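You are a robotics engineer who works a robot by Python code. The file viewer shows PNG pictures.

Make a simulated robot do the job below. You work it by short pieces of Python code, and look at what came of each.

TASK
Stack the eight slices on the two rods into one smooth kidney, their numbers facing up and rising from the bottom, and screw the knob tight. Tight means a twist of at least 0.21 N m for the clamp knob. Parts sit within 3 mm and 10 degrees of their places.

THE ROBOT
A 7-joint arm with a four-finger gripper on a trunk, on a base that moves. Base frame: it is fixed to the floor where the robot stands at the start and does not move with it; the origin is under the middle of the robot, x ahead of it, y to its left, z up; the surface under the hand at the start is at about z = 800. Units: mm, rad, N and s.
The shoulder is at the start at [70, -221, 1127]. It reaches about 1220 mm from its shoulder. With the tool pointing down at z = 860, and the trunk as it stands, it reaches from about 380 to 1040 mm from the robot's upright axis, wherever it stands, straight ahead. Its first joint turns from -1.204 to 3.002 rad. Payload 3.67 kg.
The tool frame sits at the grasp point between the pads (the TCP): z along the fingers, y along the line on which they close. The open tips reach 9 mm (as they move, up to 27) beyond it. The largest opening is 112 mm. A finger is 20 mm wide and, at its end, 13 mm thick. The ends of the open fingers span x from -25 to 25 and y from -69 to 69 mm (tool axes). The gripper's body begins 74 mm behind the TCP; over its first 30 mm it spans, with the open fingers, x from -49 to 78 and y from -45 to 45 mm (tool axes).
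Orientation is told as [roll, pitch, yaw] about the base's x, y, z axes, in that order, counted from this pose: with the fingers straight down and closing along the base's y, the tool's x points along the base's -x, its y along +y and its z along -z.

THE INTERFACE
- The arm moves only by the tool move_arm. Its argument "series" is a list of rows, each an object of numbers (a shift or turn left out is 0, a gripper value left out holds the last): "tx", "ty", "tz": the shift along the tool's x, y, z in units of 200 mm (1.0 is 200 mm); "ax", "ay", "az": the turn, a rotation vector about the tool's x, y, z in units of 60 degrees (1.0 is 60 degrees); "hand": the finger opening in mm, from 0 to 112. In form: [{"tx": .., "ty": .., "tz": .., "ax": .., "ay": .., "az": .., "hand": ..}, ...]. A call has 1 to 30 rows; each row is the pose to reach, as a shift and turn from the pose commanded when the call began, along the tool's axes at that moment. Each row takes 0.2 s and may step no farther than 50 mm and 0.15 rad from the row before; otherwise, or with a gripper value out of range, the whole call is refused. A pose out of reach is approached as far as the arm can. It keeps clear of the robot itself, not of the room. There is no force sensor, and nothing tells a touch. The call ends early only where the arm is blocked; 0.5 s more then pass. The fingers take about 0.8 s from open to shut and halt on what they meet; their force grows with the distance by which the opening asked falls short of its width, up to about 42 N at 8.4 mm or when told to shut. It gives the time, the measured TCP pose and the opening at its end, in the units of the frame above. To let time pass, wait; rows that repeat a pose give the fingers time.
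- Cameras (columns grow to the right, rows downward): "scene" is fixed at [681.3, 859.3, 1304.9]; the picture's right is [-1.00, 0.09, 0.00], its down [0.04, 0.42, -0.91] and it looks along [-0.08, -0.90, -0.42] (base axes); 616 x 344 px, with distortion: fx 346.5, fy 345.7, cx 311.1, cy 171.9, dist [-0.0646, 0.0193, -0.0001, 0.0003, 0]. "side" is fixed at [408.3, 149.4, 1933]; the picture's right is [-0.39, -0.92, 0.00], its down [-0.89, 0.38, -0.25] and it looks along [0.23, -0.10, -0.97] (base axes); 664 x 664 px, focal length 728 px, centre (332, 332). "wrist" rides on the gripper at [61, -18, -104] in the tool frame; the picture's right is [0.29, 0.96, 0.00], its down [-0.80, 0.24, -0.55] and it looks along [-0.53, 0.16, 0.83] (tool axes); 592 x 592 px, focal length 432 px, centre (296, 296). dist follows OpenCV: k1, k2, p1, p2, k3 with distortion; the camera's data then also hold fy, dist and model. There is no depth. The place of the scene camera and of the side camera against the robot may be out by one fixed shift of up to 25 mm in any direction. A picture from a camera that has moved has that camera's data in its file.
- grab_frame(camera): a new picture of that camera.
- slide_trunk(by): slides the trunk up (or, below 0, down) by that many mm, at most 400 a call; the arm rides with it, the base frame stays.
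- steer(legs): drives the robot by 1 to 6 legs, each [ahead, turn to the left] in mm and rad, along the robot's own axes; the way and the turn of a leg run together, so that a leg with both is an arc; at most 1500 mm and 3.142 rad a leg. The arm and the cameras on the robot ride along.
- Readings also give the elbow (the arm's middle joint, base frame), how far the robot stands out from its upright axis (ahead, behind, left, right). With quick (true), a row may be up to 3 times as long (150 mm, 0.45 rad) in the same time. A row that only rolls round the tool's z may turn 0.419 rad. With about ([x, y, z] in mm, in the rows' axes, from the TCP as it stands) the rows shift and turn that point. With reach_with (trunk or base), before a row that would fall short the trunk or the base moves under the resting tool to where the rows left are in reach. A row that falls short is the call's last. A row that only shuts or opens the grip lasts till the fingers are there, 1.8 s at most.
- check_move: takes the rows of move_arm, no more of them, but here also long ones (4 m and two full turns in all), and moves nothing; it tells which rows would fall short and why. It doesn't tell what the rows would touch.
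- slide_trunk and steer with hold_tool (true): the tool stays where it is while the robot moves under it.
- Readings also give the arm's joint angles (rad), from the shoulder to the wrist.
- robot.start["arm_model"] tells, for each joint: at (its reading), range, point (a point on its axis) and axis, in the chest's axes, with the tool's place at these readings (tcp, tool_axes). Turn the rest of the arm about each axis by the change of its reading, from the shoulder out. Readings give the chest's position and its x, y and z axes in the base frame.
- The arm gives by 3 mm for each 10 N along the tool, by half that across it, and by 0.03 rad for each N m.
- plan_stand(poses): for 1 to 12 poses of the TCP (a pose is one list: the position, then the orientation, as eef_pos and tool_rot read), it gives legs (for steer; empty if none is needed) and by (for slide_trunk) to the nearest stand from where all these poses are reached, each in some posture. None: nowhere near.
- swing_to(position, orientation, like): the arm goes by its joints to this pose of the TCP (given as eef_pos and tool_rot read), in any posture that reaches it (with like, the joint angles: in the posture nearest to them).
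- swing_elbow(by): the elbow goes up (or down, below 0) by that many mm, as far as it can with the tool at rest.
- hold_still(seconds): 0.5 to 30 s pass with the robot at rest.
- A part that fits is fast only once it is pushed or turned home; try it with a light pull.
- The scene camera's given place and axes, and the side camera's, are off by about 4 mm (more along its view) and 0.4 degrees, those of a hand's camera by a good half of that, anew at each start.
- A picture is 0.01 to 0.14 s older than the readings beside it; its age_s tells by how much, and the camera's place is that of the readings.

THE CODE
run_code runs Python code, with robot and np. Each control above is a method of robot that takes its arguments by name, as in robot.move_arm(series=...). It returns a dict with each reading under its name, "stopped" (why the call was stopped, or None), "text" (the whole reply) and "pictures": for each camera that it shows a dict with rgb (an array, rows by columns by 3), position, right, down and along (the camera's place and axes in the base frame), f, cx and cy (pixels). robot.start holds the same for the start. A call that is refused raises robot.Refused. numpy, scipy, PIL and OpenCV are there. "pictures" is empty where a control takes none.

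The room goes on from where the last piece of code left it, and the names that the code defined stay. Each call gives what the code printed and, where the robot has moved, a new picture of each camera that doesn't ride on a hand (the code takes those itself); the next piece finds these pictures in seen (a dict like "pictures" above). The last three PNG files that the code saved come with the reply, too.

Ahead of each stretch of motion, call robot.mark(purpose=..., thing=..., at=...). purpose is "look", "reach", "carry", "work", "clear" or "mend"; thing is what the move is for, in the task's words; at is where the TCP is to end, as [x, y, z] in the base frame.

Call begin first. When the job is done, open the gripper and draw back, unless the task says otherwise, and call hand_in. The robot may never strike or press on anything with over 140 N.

Request:
begin()

```text
The code runs in /workdir/runs/start0.
time_s: 0.0
eef_pos: [588.0, -165.5, 1096.9]
tool_rot: [0.0, 0.0, 0.001]
width: 112.3
joint angles: [2.902, 0.091, 0.182, 2.115, -0.182, -0.812, 0.281]
elbow: [229.2, -261.4, 1619.6]
trunk travel left (down, up): [-575.0, 265.0]
robot x, y, heading: [2.0, -2.6, 0.0]
stands out: [653.0, 280.0, 300.0, 331.0]
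chest position: [0.4, 0.2, 1127.2]
chest axes: [[1.0, 0.0, -0.0001], [0.0, 1.0, 0.0003], [0.0001, -0.0003, 1.0]]
at 0 s; pictures: scene, side
```

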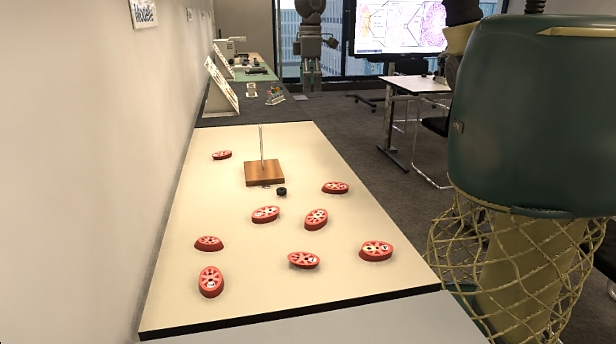

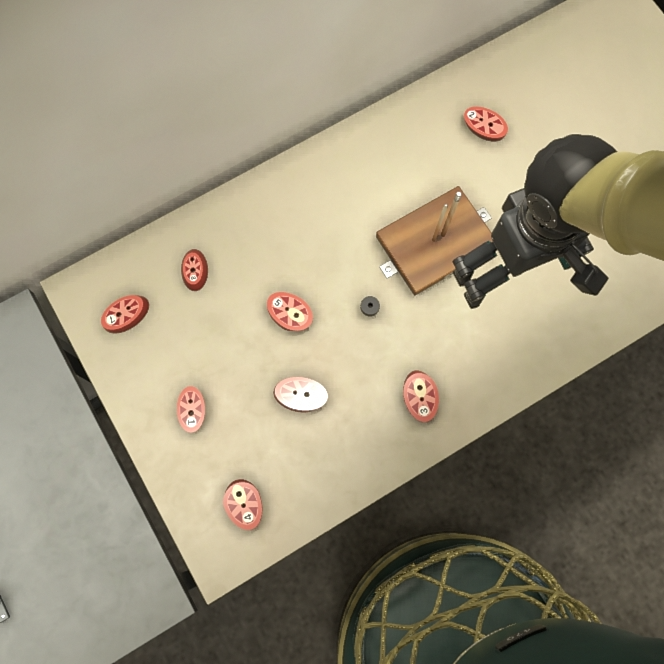

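```python
from PIL import Image
import cv2
print(robot.start.keys())
print(robot.start['arm_model'])
P0=robot.start['pictures']
for k,v in P0.items():
    print(k,{a:b for a,b in v.items() if a!='rgb'})
r=robot.grab_frame(camera='wrist')
print(r['text'])
w=r['pictures']['wrist']
print({a:b for a,b in w.items() if a!='rgb'})
def save(a,name,box=None,s=1):
    if box is not None:
        a=a[box[1]:box[3],box[0]:box[2]]
    a=cv2.resize(a,None,fx=s,fy=s,interpolation=cv2.INTER_CUBIC)
    Image.fromarray(a).save(name)
save(w['rgb'],'w.png',s=2)
save(P0['side']['rgb'],'s.png',(80,80,540,560),3)
save(P0['scene']['rgb'],'c.png',(150,100,450,320),5)
```

```text
dict_keys(['stopped', 'text', 'time_s', 'eef_pos', 'tool_rot', 'width', 'joint angles', 'elbow', 'trunk travel left (down, up)', 'robot x, y, heading', 'stands out', 'chest position', 'chest axes', 'pictures', 'arm_model'])
{'at': [2.90178, 0.09111, 0.18134, 2.11604, -0.18064, -0.81193, 0.28047], 'range': [[-1.15192, 2.96706], [-0.40143, 2.56563], [-2.56563, 2.56563], [0.03491, 2.51327], [-2.86234, 2.86234], [-2.00713, 2.00713], [-3.00197, 3.00197]], 'point': [[69.9, -135.9, 0.1], [69.9, -221.2, 0.2], [106.7, -235.3, 151.1], [227.9, -261.8, 495.2], [360.6, -230.4, 415.7], [588.4, -165.0, 191.2], [588.4, -165.0, 136.2]], 'axis': [[0.0, -1.0, 0.0003], [0.9714, -0.0001, -0.2375], [0.2365, -0.0908, 0.9674], [-0.1539, 0.9796, 0.1295], [0.6977, 0.2005, -0.6878], [0.2771, -0.9608, 0.0009], [0.0007, -0.0008, -1.0]], 'slides': [False, False, False, False, False, False, False], 'tcp': [588.5, -165.1, -30.3], 'tool_axes': [[-1.0, -0.0004, -0.0007], [-0.0004, 1.0, -0.0008], [0.0007, -0.0008, -1.0]]}
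scene {'position': array([ 681.3,  859.3, 1304.9]), 'right': array([-0.9962,  0.0871,  0.    ]), 'down': array([ 0.0365,  0.4173, -0.908 ]), 'along': array([-0.0791, -0.9046, -0.4189]), 'f': 346.5, 'cx': 311.1, 'cy': 171.9, 'fy': 345.7, 'dist': array([-0.0646,  0.0193, -0.0001,  0.0003,  0.    ]), 'model': 'radial', 'age_s': 0.079}
wrist {'position': array([ 527.6, -183.4, 1201.1]), 'right': array([-0.2891,  0.9573, -0.0015]), 'down': array([0.7971, 0.2416, 0.5534]), 'along': array([ 0.5301,  0.1587, -0.8329]), 'f': 432.3, 'cx': 296.0, 'cy': 296.0, 'age_s': 0.036}
side {'position': array([ 408.3,  149.4, 1933. ]), 'right': array([-0.3892, -0.9212,  0.    ]), 'down': array([-0.8931,  0.3773, -0.2451]), 'along': array([ 0.2258, -0.0954, -0.9695]), 'f': 728.2, 'cx': 332.0, 'cy': 332.0, 'age_s': 0.068}
taken
{'position': array([ 527.6, -183.4, 1201.1]), 'right': array([-0.2891,  0.9573, -0.0015]), 'down': array([0.7971, 0.2416, 0.5534]), 'along': array([ 0.5301,  0.1587, -0.8329]), 'f': 432.3, 'cx': 296.0, 'cy': 296.0, 'age_s': 0.036}
at 0 s; pictures: w.png, s.png, c.png
```

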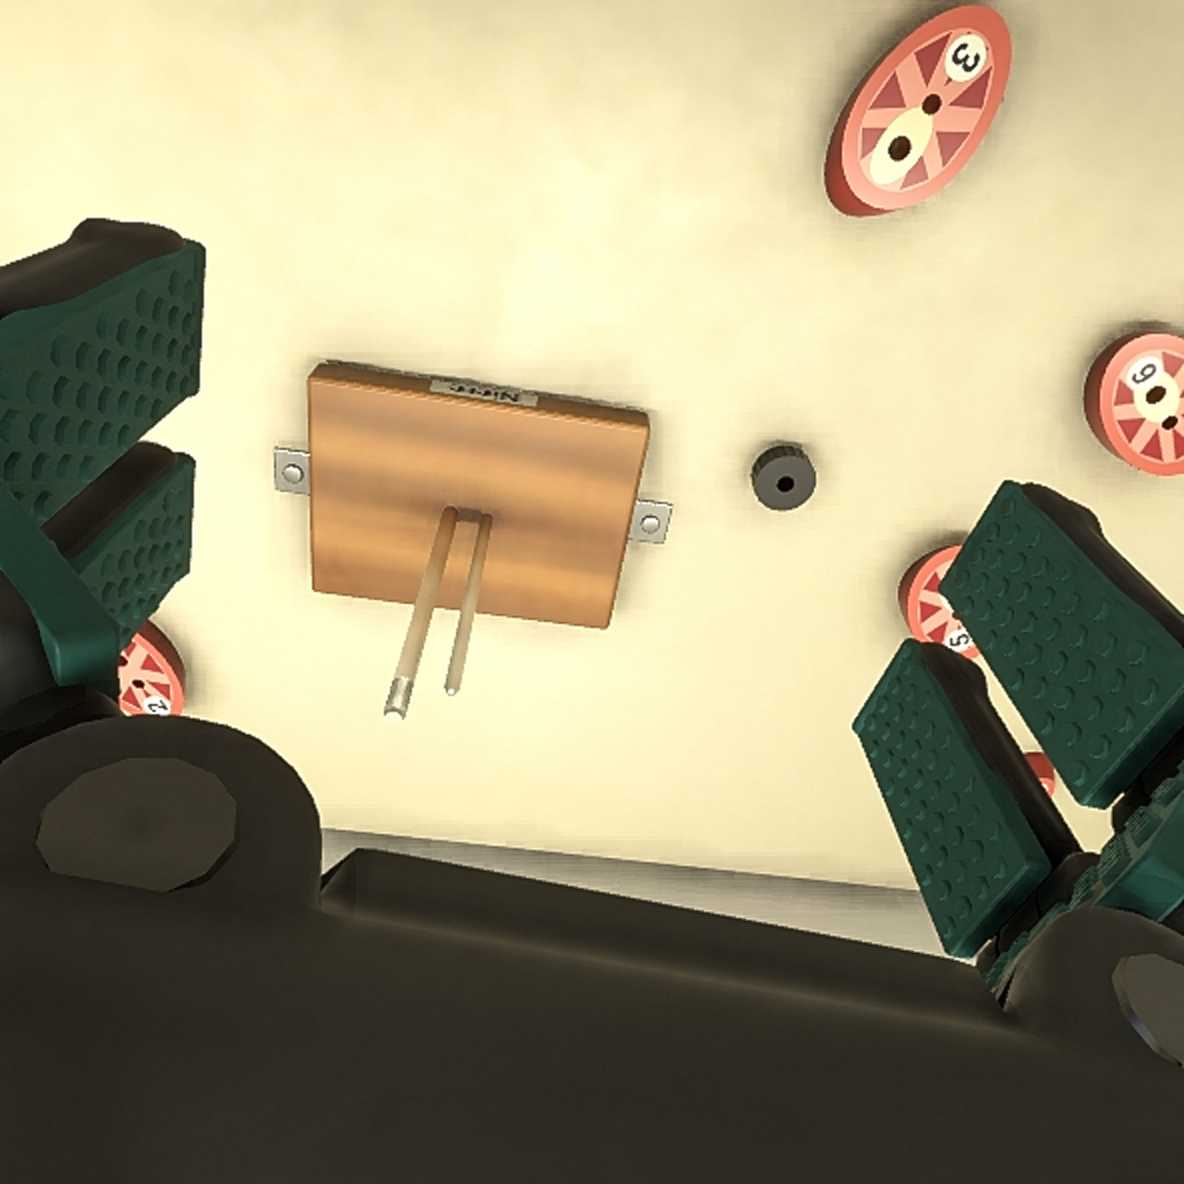

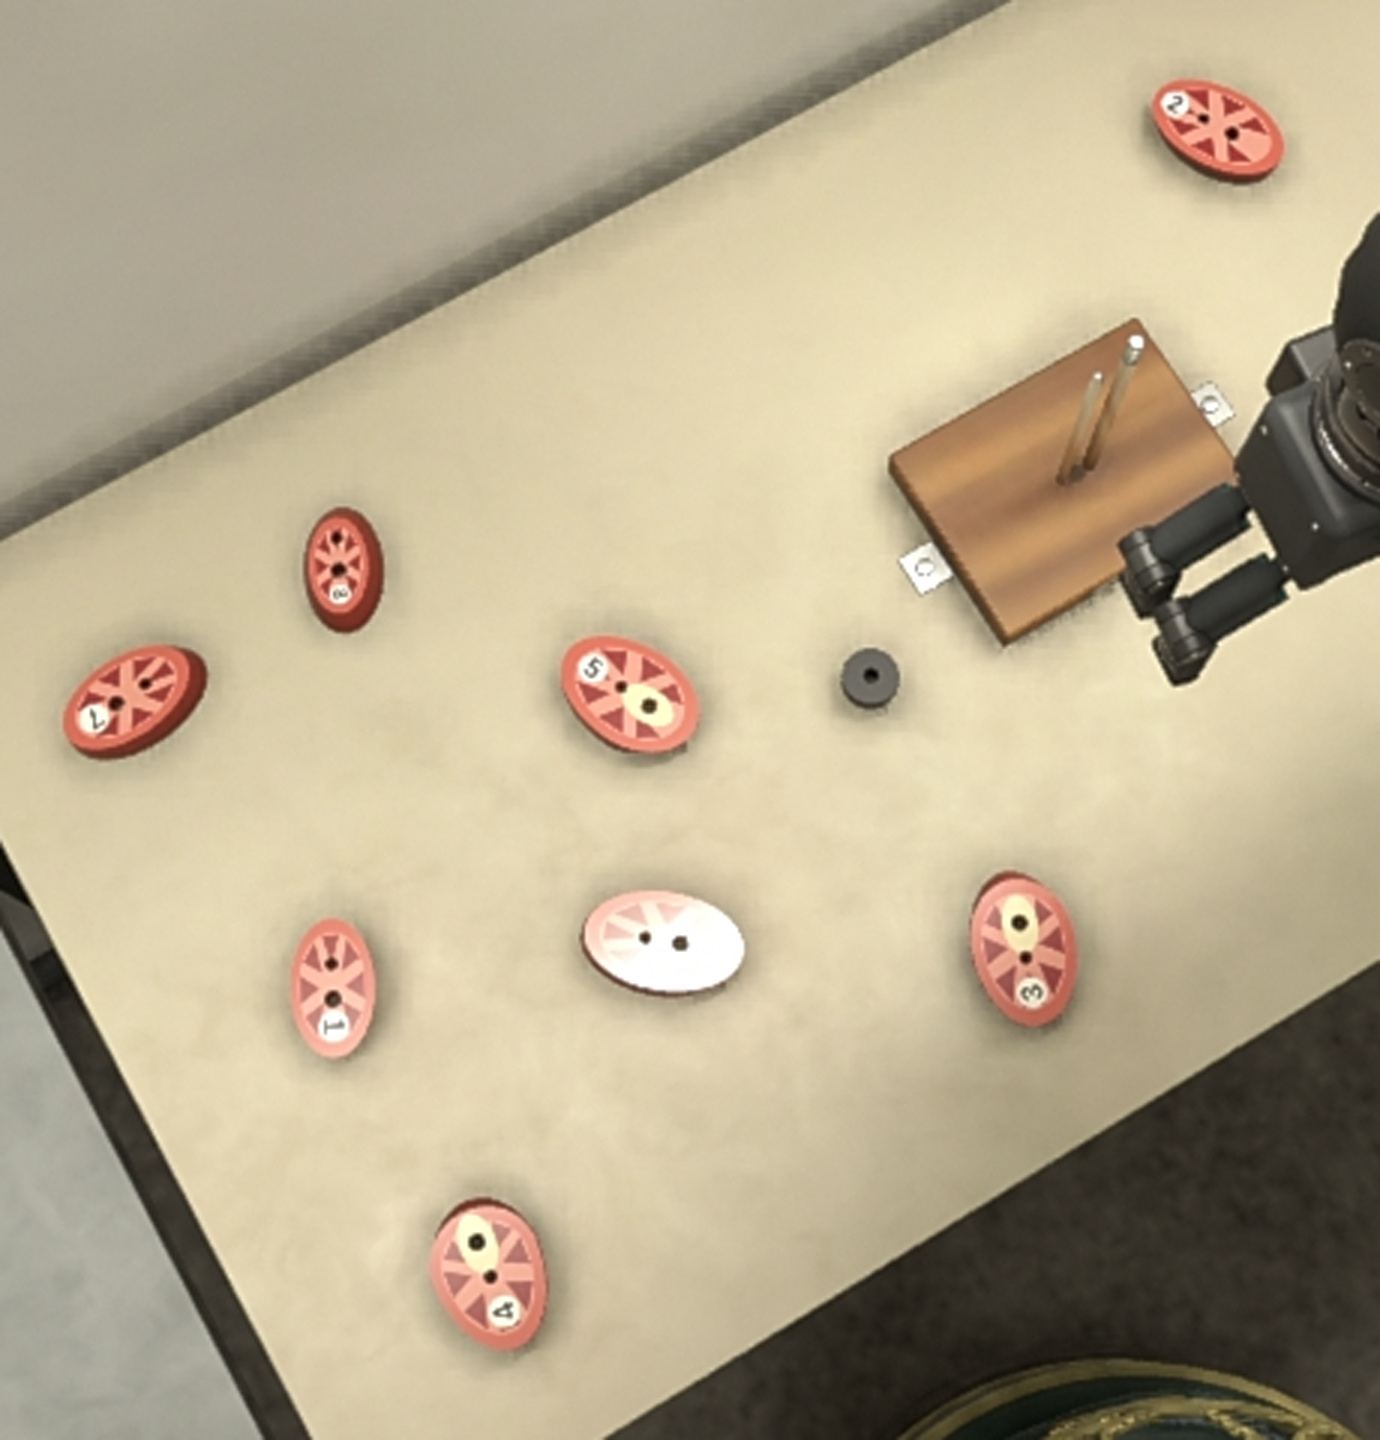

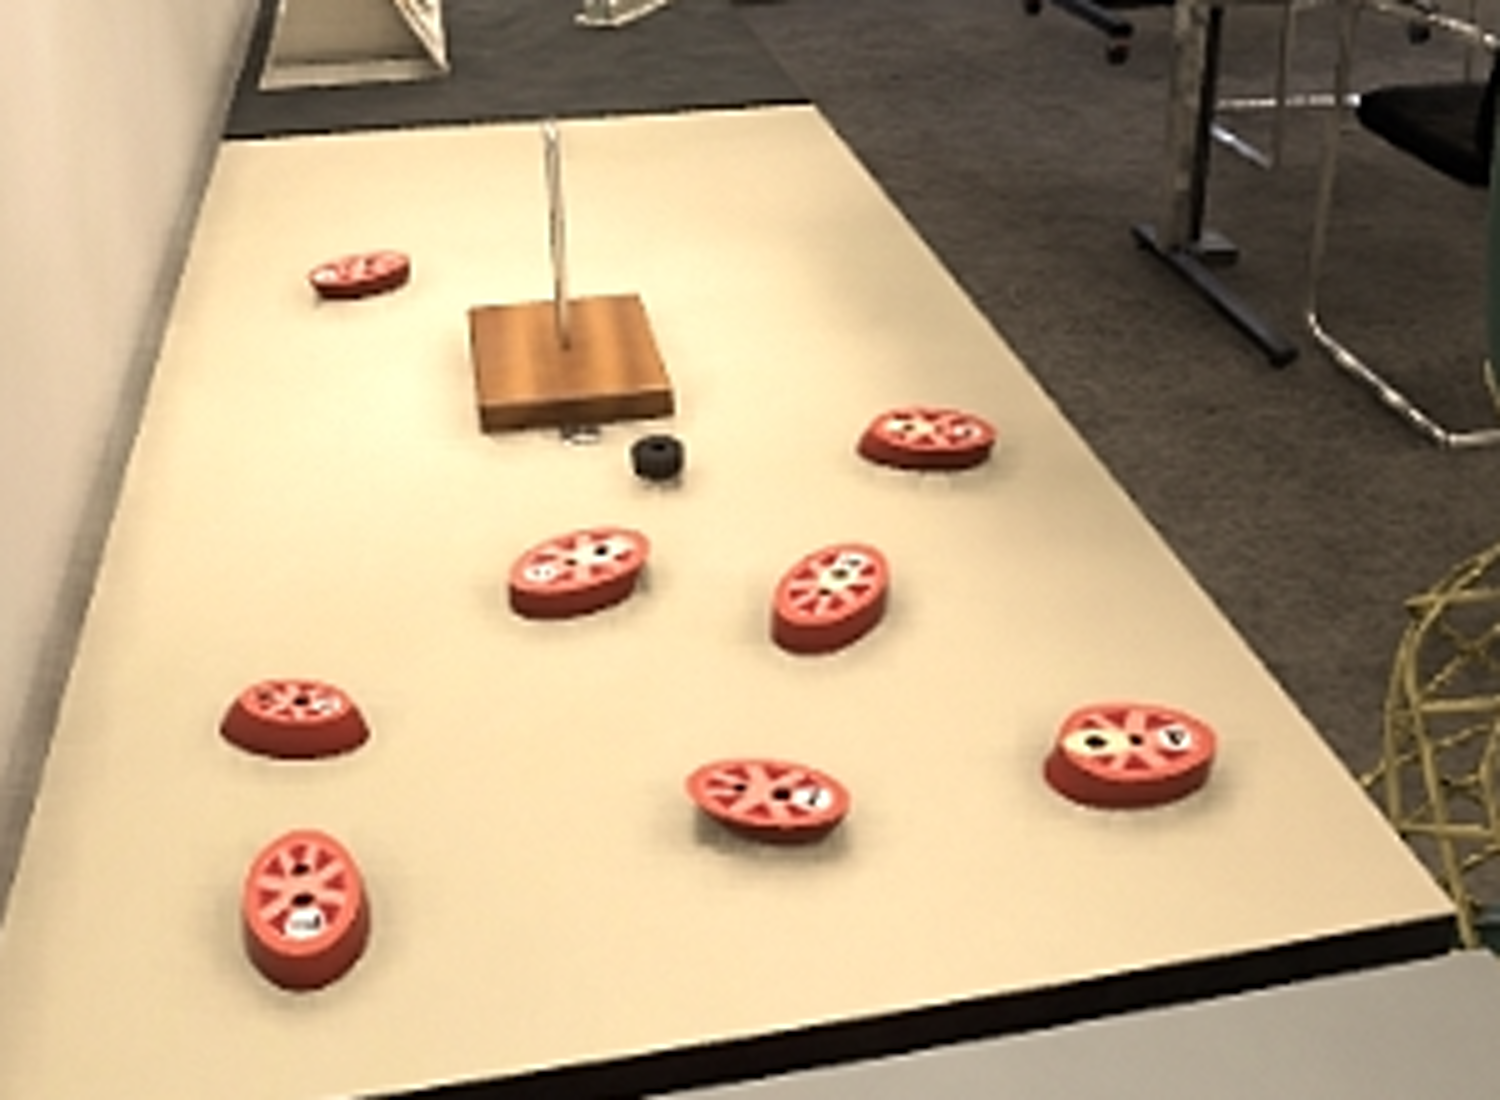

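```python
from scipy.spatial.transform import Rotation as Rot
from scipy.optimize import least_squares
def proj(c,P):
    P=np.atleast_2d(np.array(P,float))-c['position']
    x=P@c['right']/(P@c['along']); y=P@c['down']/(P@c['along'])
    if 'dist' in c:
        k1,k2,p1,p2,k3=c['dist']; r2=x*x+y*y; g=1+k1*r2+k2*r2*r2+k3*r2**3
        x,y=x*g+2*p1*x*y+p2*(r2+2*x*x), y*g+p1*(r2+2*y*y)+2*p2*x*y
    return np.c_[c['f']*x+c['cx'],c.get('fy',c['f'])*y+c['cy']]
def ray(c,uv):
    x=(uv[0]-c['cx'])/c['f']; y=(uv[1]-c['cy'])/c.get('fy',c['f'])
    if 'dist' in c:
        K=np.eye(3); x,y=cv2.undistortPoints(np.array([[[x,y]]],float),K,np.array(c['dist']))[0,0]
    d=c['right']*x+c['down']*y+c['along']; return d/np.linalg.norm(d)
def onz(c,uv,z):
    d=ray(c,uv); return c['position']+d*(z-c['position'][2])/d[2]
def tri(obs):
    A=np.zeros((3,3));b=np.zeros(3)
    for c,uv in obs:
        d=ray(c,uv);M=np.eye(3)-np.outer(d,d);A+=M;b+=M@c['position']
    p=np.linalg.solve(A,b)
    return p,[np.round(proj(c,p)[0]-uv,1) for c,uv in obs]
np.set_printoptions(precision=2,suppress=True,linewidth=160)
def tile(c,cent,h,s,grid=True):
    x0=int(round(cent[0]))-h;y0=int(round(cent[1]))-h
    a=cv2.copyMakeBorder(c['rgb'],200,200,200,200,cv2.BORDER_CONSTANT)[y0+200:y0+200+2*h,x0+200:x0+200+2*h]
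    a=cv2.resize(a,None,fx=s,fy=s,interpolation=cv2.INTER_CUBIC).copy()
    if grid:
        st=10 if h<=60 else 20
        for u in range((x0//st+1)*st,x0+2*h,st):
            X=int((u-x0+.5)*s);cv2.line(a,(X,0),(X,8),(0,0,255),1);cv2.putText(a,str(u),(X-12,20),0,0.38,(0,0,255),1)
        for v in range((y0//st+1)*st,y0+2*h,st):
            Y=int((v-y0+.5)*s);cv2.line(a,(0,Y),(8,Y),(0,0,255),1);cv2.putText(a,str(v),(10,Y+4),0,0.38,(0,0,255),1)
    return a
def mosaic(ts,n,name):
    while len(ts)%n: ts.append(np.zeros_like(ts[0]))
    Image.fromarray(np.vstack([np.hstack(ts[i:i+n]) for i in range(0,len(ts),n)])).save(name)
S0=P0['side'];C0=P0['scene'];W0=P0['wrist']
cs={1:(191,409),2:(486,123),3:(421,396),4:(243,504),5:(290,311),6:(301,393),7:(125,314),8:(194,270),9:(370,306)}
mosaic([tile(S0,cs[k],32,7) for k in cs],3,'a.png')
mosaic([tile(W0,(220,305),64,7),tile(S0,(445,215),32,14)],2,'b.png')
```

```text
at 0 s; pictures: a.png, b.png
```

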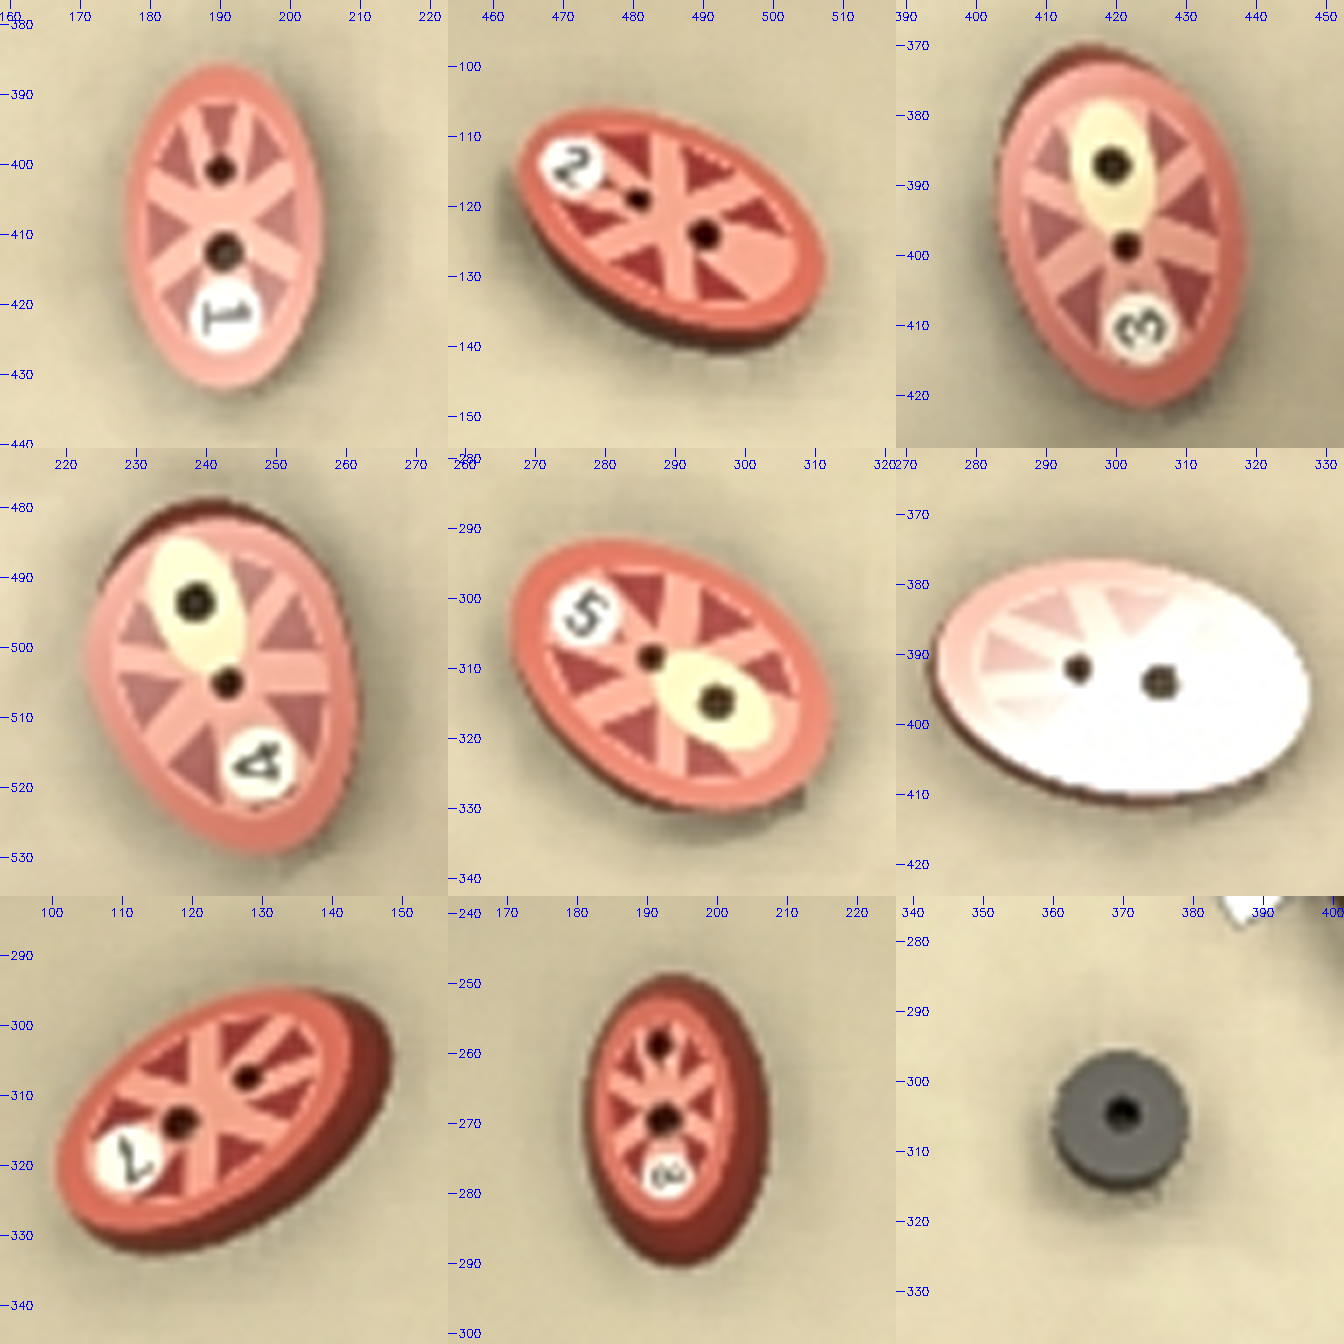

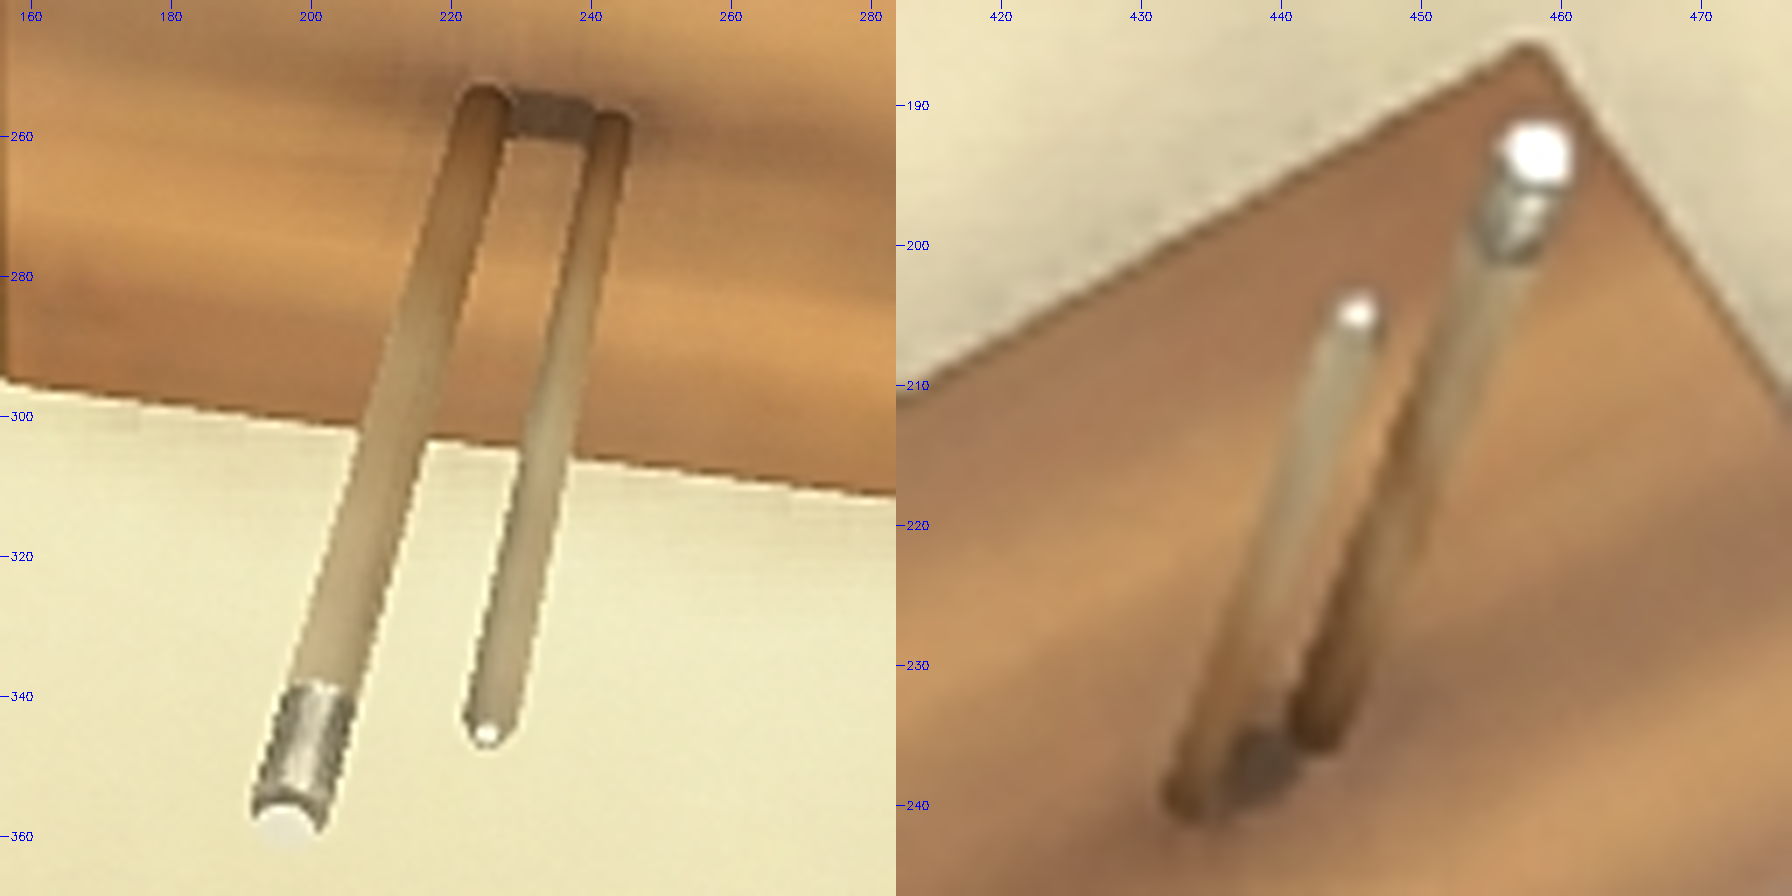

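```python
def fix(c):
    c=dict(c); c['cx']=c['cx']-0.5; c['cy']=c['cy']-0.5
    R=np.array([c['right'],c['down'],c['along']]);U,_,V=np.linalg.svd(R);R=U@V
    c['right'],c['down'],c['along']=R; c['position']=np.array(c['position'],float)
    return c
S0=fix(P0['side']);C0=fix(P0['scene']);W0=fix(P0['wrist'])
def dark(c,uv,r=4,ch=0):
    g=c['rgb'][:,:,ch].astype(float); u,v=uv
    for it in range(4):
        x0,y0=int(round(u))-r-2,int(round(v))-r-2
        p=g[y0:y0+2*r+5,x0:x0+2*r+5]; Y,X=np.mgrid[y0:y0+2*r+5,x0:x0+2*r+5]
        m=(X-u)**2+(Y-v)**2<=r*r
        lo=np.percentile(p[m],10);hi=np.percentile(p[m],90)
        w=np.clip((lo+0.7*(hi-lo)-p)/(0.5*(hi-lo)),0,1)*m
        u,v=(w*X).sum()/w.sum(),(w*Y).sum()/w.sum()
    return np.array([u,v])
HS={1:[(190.6,412.4),(190,400.7)],2:[(490.2,124),(480.6,119)],3:[(419.4,387),(421.5,398.7)],4:[(238.4,493.5),(243,505)],5:[(296,315),(286.7,308.4)],6:[(306.3,394),(294.5,392)],7:[(118.3,314),(127.8,307.4)],8:[(192.3,269.5),(191.7,258.6)]}
HS={k:[dark(S0,p,4) for p in v] for k,v in HS.items()}
for k in HS:
    a,b=[onz(S0,p,818) for p in HS[k]]; print(k,HS[k],a,b,np.linalg.norm(a-b),np.degrees(np.arctan2(*(b-a)[1::-1])))
cc={1:(303,259),2:(222,155),3:(335,187),4:(376,250),5:(265,214),6:(316,219),7:(211,281),8:(209,243),9:(281,191)}
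mosaic([tile(C0,cc[k],20,11) for k in cc],3,'a.png')
mosaic([tile(C0,(264,172),28,16),tile(C0,(262,135),28,16)],2,'b.png')
mosaic([tile(W0,p,32,7) for p in [(160,190),(320,215),(160,295),(305,310),(146,236),(325,262),(392,238),(457,62),(570,200)]],3,'c.png')
```

```text
1 [array([190.49, 412.57]), array([190.05, 400.63])] [633.95 289.21 818.  ] [651.56 283.46 818.  ] 18.529680952491756 -18.08155906846371
2 [array([490.19, 124.14]), array([480.57, 119.1 ])] [ 898.18 -350.75  818.  ] [ 913.17 -339.82  818.  ] 18.55001443056089 36.09556842699198
3 [array([419.35, 387.11]), array([421.48, 398.74])] [533.13 -51.1  818.  ] [515.33 -46.58 818.  ] 18.362269024185906 165.73212560608442
4 [array([238.44, 493.6 ]), array([243.08, 505.18])] [491.83 265.15 818.  ] [473.42 264.86 818.  ] 18.41070928177298 -179.0884020613297
5 [array([295.96, 314.89]), array([286.57, 308.48])] [715.01  81.1  818.  ] [730.63  90.87 818.  ] 18.420414374507477 32.01676667109867
6 [array([306.22, 394.  ]), array([294.55, 392.14])] [591.38 114.46 818.  ] [601.08 129.99 818.  ] 18.310443184375284 57.998832294365265
7 [array([118.14, 313.99]), array([128.23, 307.21])] [826.35 340.82 818.  ] [830.73 322.39 818.  ] 18.93950985118718 -76.63954360959143
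8 [array([192.33, 269.59]), array([191.59, 258.79])] [850.33 206.5  818.  ] [868.12 201.23 818.  ] 18.55947122108844 -16.493241331953527
at 0 s; pictures: a.png, b.png, c.png
```

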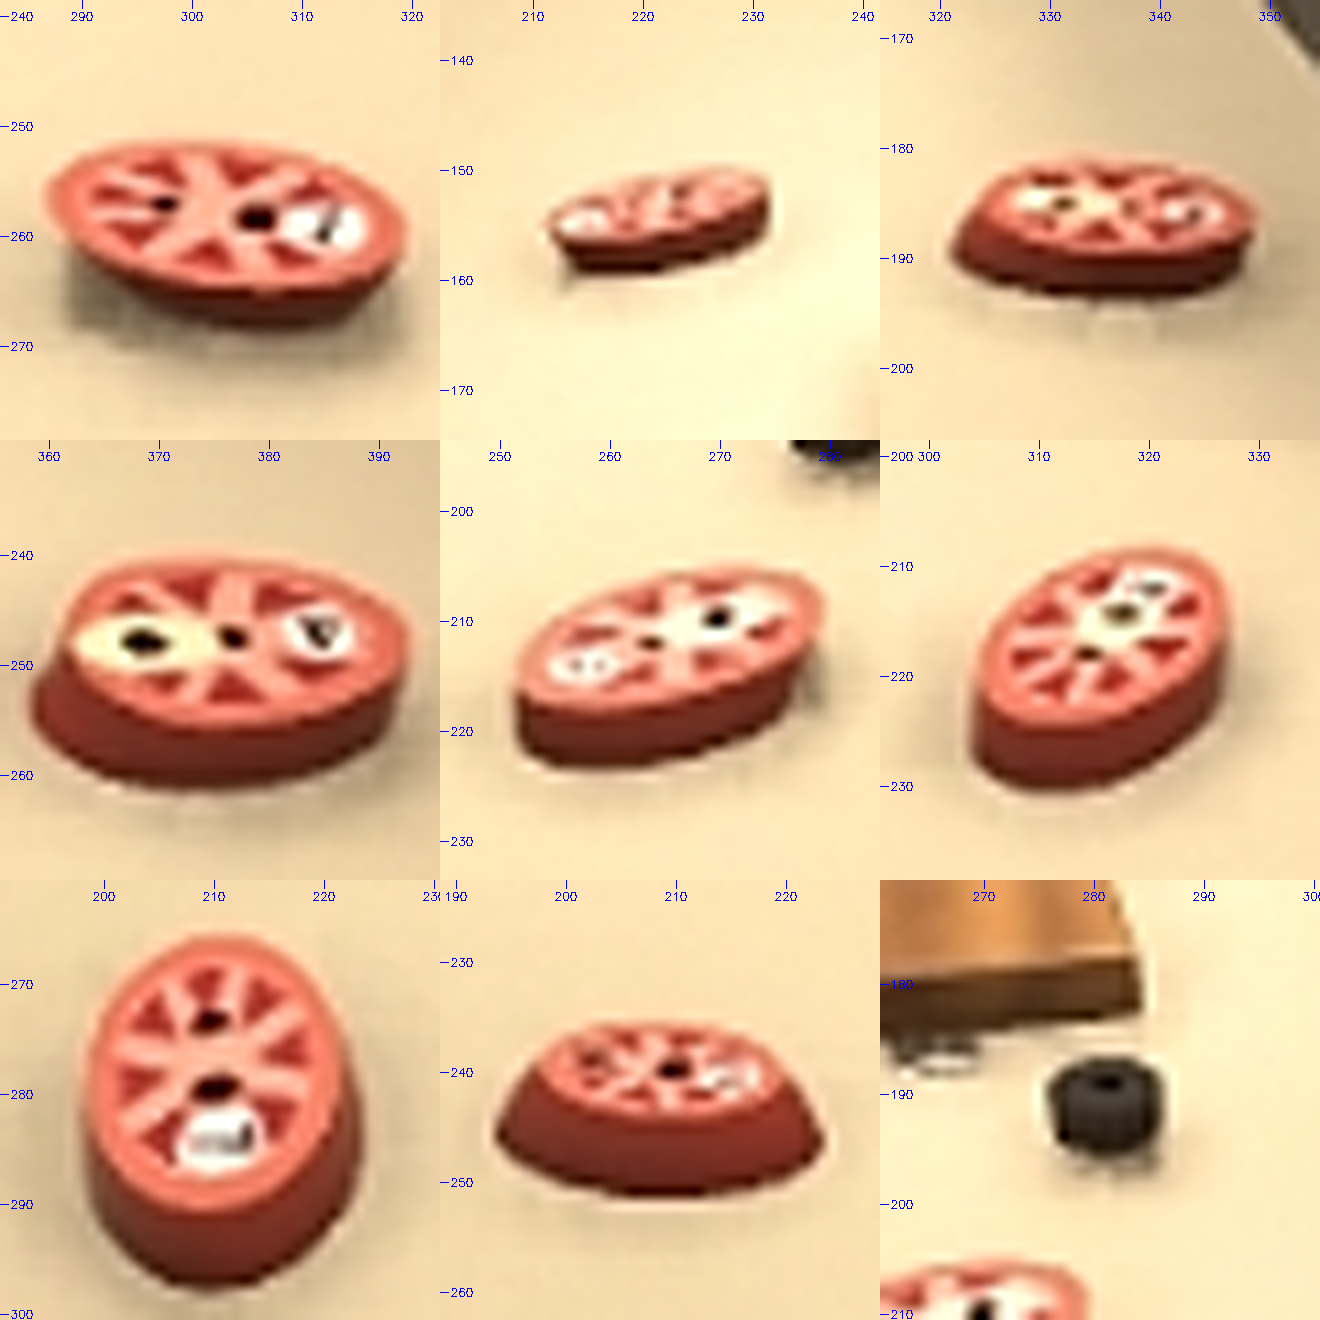

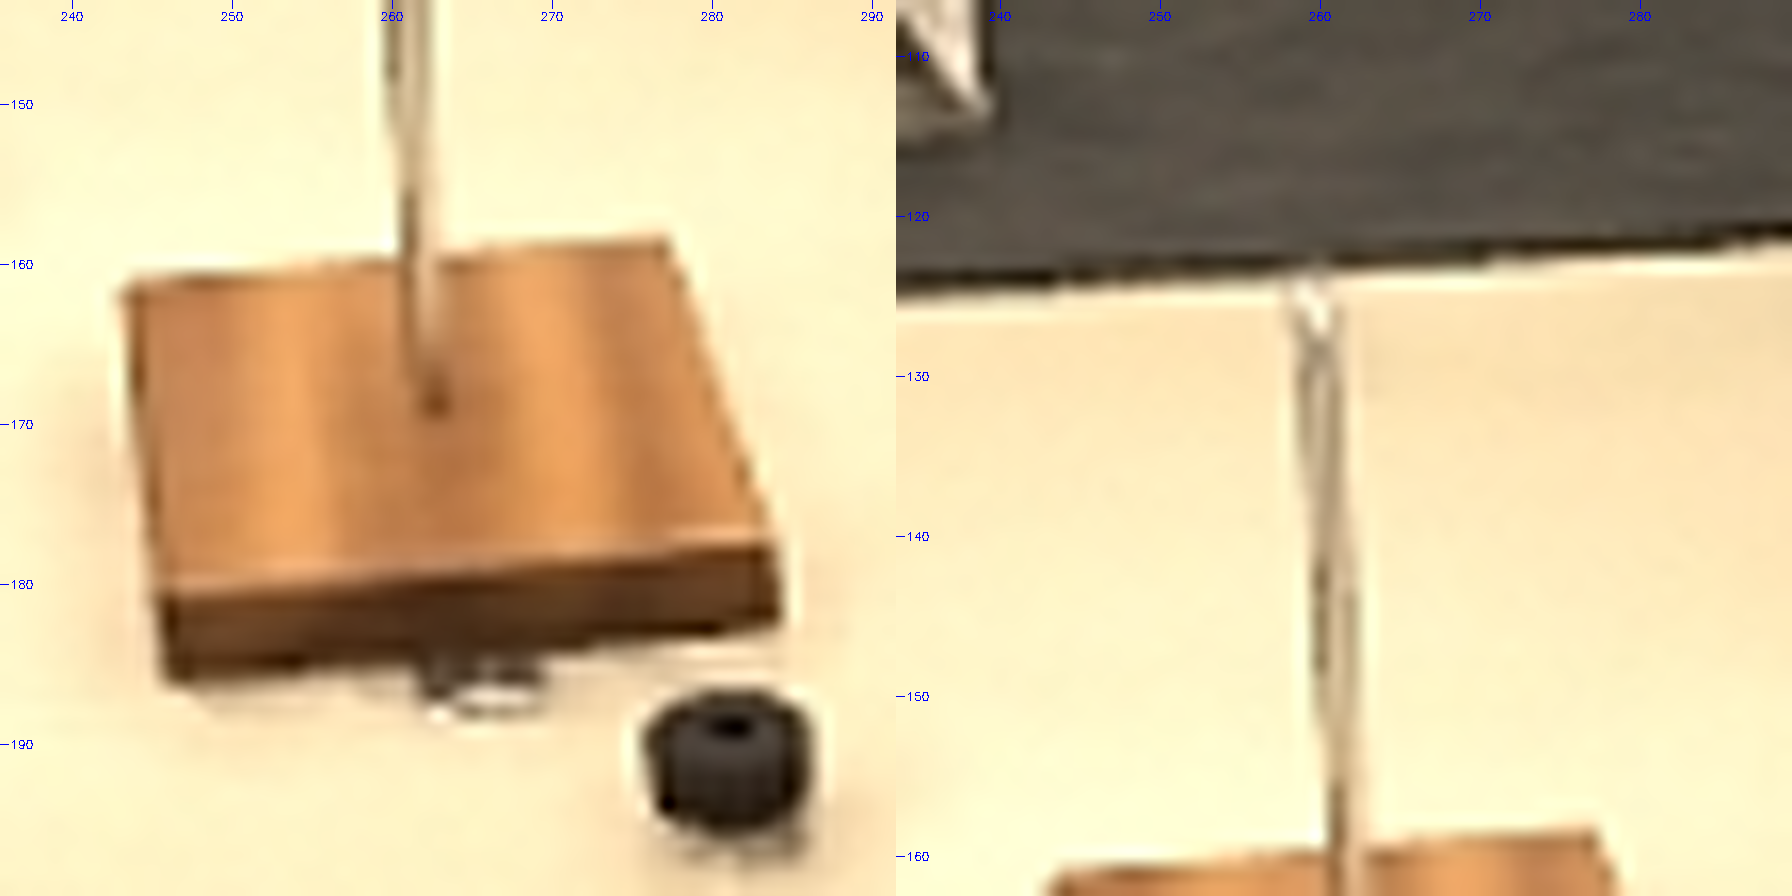

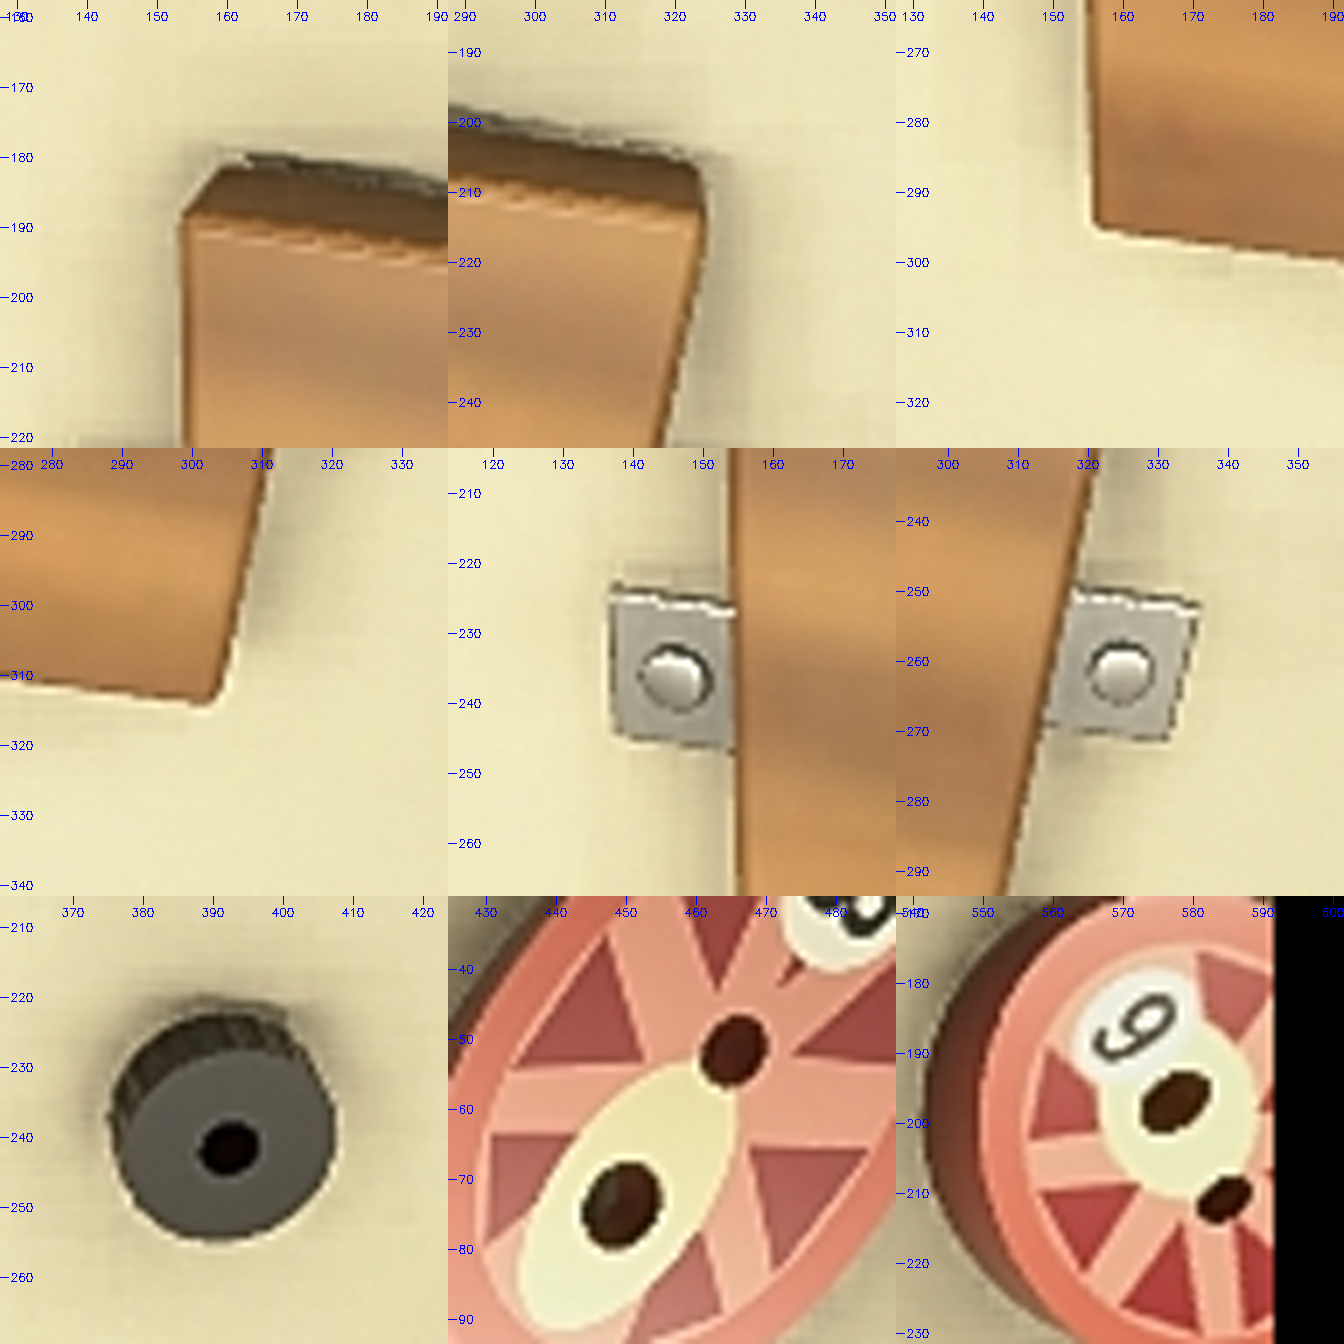

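```python
OBS=[] # (camkey, pointname, uv, sigma)
CAM={'S':S0,'C':C0,'W0':W0}
for k in HS:
    OBS+= [('S',f'B{k}',HS[k][0],0.25),('S',f's{k}',HS[k][1],0.25)]
HC={1:[(305.9,258.3),(297.4,257)],3:[(331.3,185),(337.2,185.4)],4:[(368.4,247.8),(376.7,247.5)],5:[(269.7,209.7),(263.7,212)],6:[(317.5,214.2),(314.3,217.9)],7:[(209.9,279.4),(209.5,273.3)],8:[(209.6,239.7),(202.4,238.6)],2:[(223.2,154),(221,155)]}
for k in HC:
    OBS+= [('C',f'B{k}',np.array(HC[k][0]),0.3 if k!=2 else 1),('C',f's{k}',np.array(HC[k][1]),0.4 if k!=2 else 2)]
for n,p,r in [('B3',(449.3,73.7),9),('s3',(465.3,51.7),8),('B6',(577.4,197),8),('s6',(584.4,211),6),('K',(392.4,241.5),7),('s2',(69,342),5)]:
    q=dark(W0,p,r);print(n,q);OBS.append(('W0',n,q,0.4))
OBS+=[('S','K',dark(S0,(369.8,304.5),4),0.3),('C','K',np.array([281.3,188.9]),0.4)]
OBS+=[('W0','RT',np.array([196.2,359]),0.7),('S','RT',np.array([458.4,193.4]),0.4),('C','RT',np.array([259.4,124.3]),1.0),
      ('W0','rT',np.array([225.2,345.3]),0.5),('S','rT',np.array([445.4,204.8]),0.4),
      ('W0','R0',np.array([224.8,256.3]),0.7),('S','R0',np.array([443.3,234]),0.6),
      ('W0','r0',np.array([243,258.8]),0.7),('S','r0',np.array([433.5,239.2]),0.6),('C','r0',np.array([262.7,168.8]),0.7),
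      ('W0','c1',np.array([155.8,295]),0.7),('S','c1',np.array([457.7,185]),0.6),('C','c1',np.array([242.8,161.3]),0.6),
      ('W0','c2',np.array([303.5,314.5]),0.7),('S','c2',np.array([375.5,232]),1),('C','c2',np.array([245,180.3]),0.6),
      ('W0','c3',np.array([325,212.3]),0.7),('C','c3',np.array([283.8,177]),0.6),
      ('W0','c4',np.array([153.2,188]),0.7),('C','c4',np.array([277.2,158]),0.6),
      ('W0','b1',np.array([146.3,236.6]),0.6),('S','b1',np.array([483.2,214.3]),0.8),
      ('W0','b2',np.array([324.7,261.7]),0.6),('S','b2',np.array([388,268.8]),0.8)]
def pert(c,dp,dr,local=False):
    c=dict(c);R=np.array([c['right'],c['down'],c['along']]).T
    if local: dp=R@dp; dr=R@dr
    Q=Rot.from_rotvec(dr).as_matrix()@R
    c['right'],c['down'],c['along']=Q.T; c['position']=c['position']+dp; return c
PT={}
def BA(verbose=True):
    global PT,XC,XW,SC,CC
    names=sorted({o[1] for o in OBS})
    wk=sorted({o[0] for o in OBS if o[0][0]=='W'})
    x0=[]
    for n in names:
        ob=[(CAM[o[0]],o[2]) for o in OBS if o[1]==n]
        x0+=list(PT[n] if n in PT else (tri(ob)[0] if len(ob)>1 else onz(*ob[0],818)))
    x0=np.r_[np.zeros(21+6*len(wk)),816,x0]
    n0=21+6*len(wk)
    def cams(x):
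        d={'S':pert(CAM['S'],x[0:3]+x[3:6],x[6:9]/1000),'C':pert(CAM['C'],x[0:3]+x[9:12],x[12:15]/1000)}
        for i,k in enumerate(wk):
            d[k]=pert(pert(CAM[k],x[15:18],x[18:21]/1000,True),x[21+6*i:24+6*i],x[24+6*i:27+6*i]/1000)
        return d
    def f(x):
        d=cams(x);P=dict(zip(names,x[n0+1:].reshape(-1,3)))
        r=[(proj(d[o[0]],P[o[1]])[0]-o[2])/o[3] for o in OBS]
        r+=[x[0:3]/15,x[3:6]/3,x[6:9]/5,x[9:12]/3,x[12:15]/5,x[15:18]/1.6,x[18:21]/3]
        for i in range(len(wk)): r+=[x[21+6*i:24+6*i]/0.3,x[24+6*i:27+6*i]/1.0]
        r.append([(P[n][2]-x[n0])/0.15 for n in names if n[0] in 'Bs' and len(n)==2])
        r.append((P['RT']-P['R0'])[:2]/0.2);r.append((P['rT']-P['r0'])[:2]/0.2)
        r.append([(P[n][2]-P['R0'][2])/0.3 for n in ['r0','c1','c2','c3','c4']])
        return np.concatenate(r)
    s=least_squares(f,x0,loss='soft_l1',f_scale=2)
    x=s.x;PT=dict(zip(names,x[n0+1:].reshape(-1,3)));XC=x[:15];XW=x[15:21];d=cams(x);SC=d['S'];CC=d['C']
    cov=np.linalg.inv(s.jac.T@s.jac);sd=np.sqrt(np.diag(cov))
    if verbose:
        print('cost',s.cost,len(s.fun)-len(x),'ext',x[:15],'wrist',XW,'+-',sd[15:21],'ztop',x[n0],sd[n0])
        for i,n in enumerate(names): print(n,PT[n],sd[n0+1+3*i:n0+4+3*i],[(o[0],np.round(proj(d[o[0]],PT[n])[0]-o[2],1).tolist()) for o in OBS if o[1]==n])
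    return d
d=BA()
```

```text
B3 [449.35  73.77]
s3 [465.41  51.69]
B6 [577.34 196.94]
Traceback (most recent call last):
  File "code4", line 10, in <module>
    q=dark(W0,p,r);print(n,q);OBS.append(('W0',n,q,0.4))
  File "code3", line 14, in dark
    lo=np.percentile(p[m],10);hi=np.percentile(p[m],90)
                     ~^^^
IndexError: boolean index did not match indexed array along axis 1; size of axis is 16 but size of corresponding boolean axis is 17
at 0 s; pictures: none, as the robot has not moved
```

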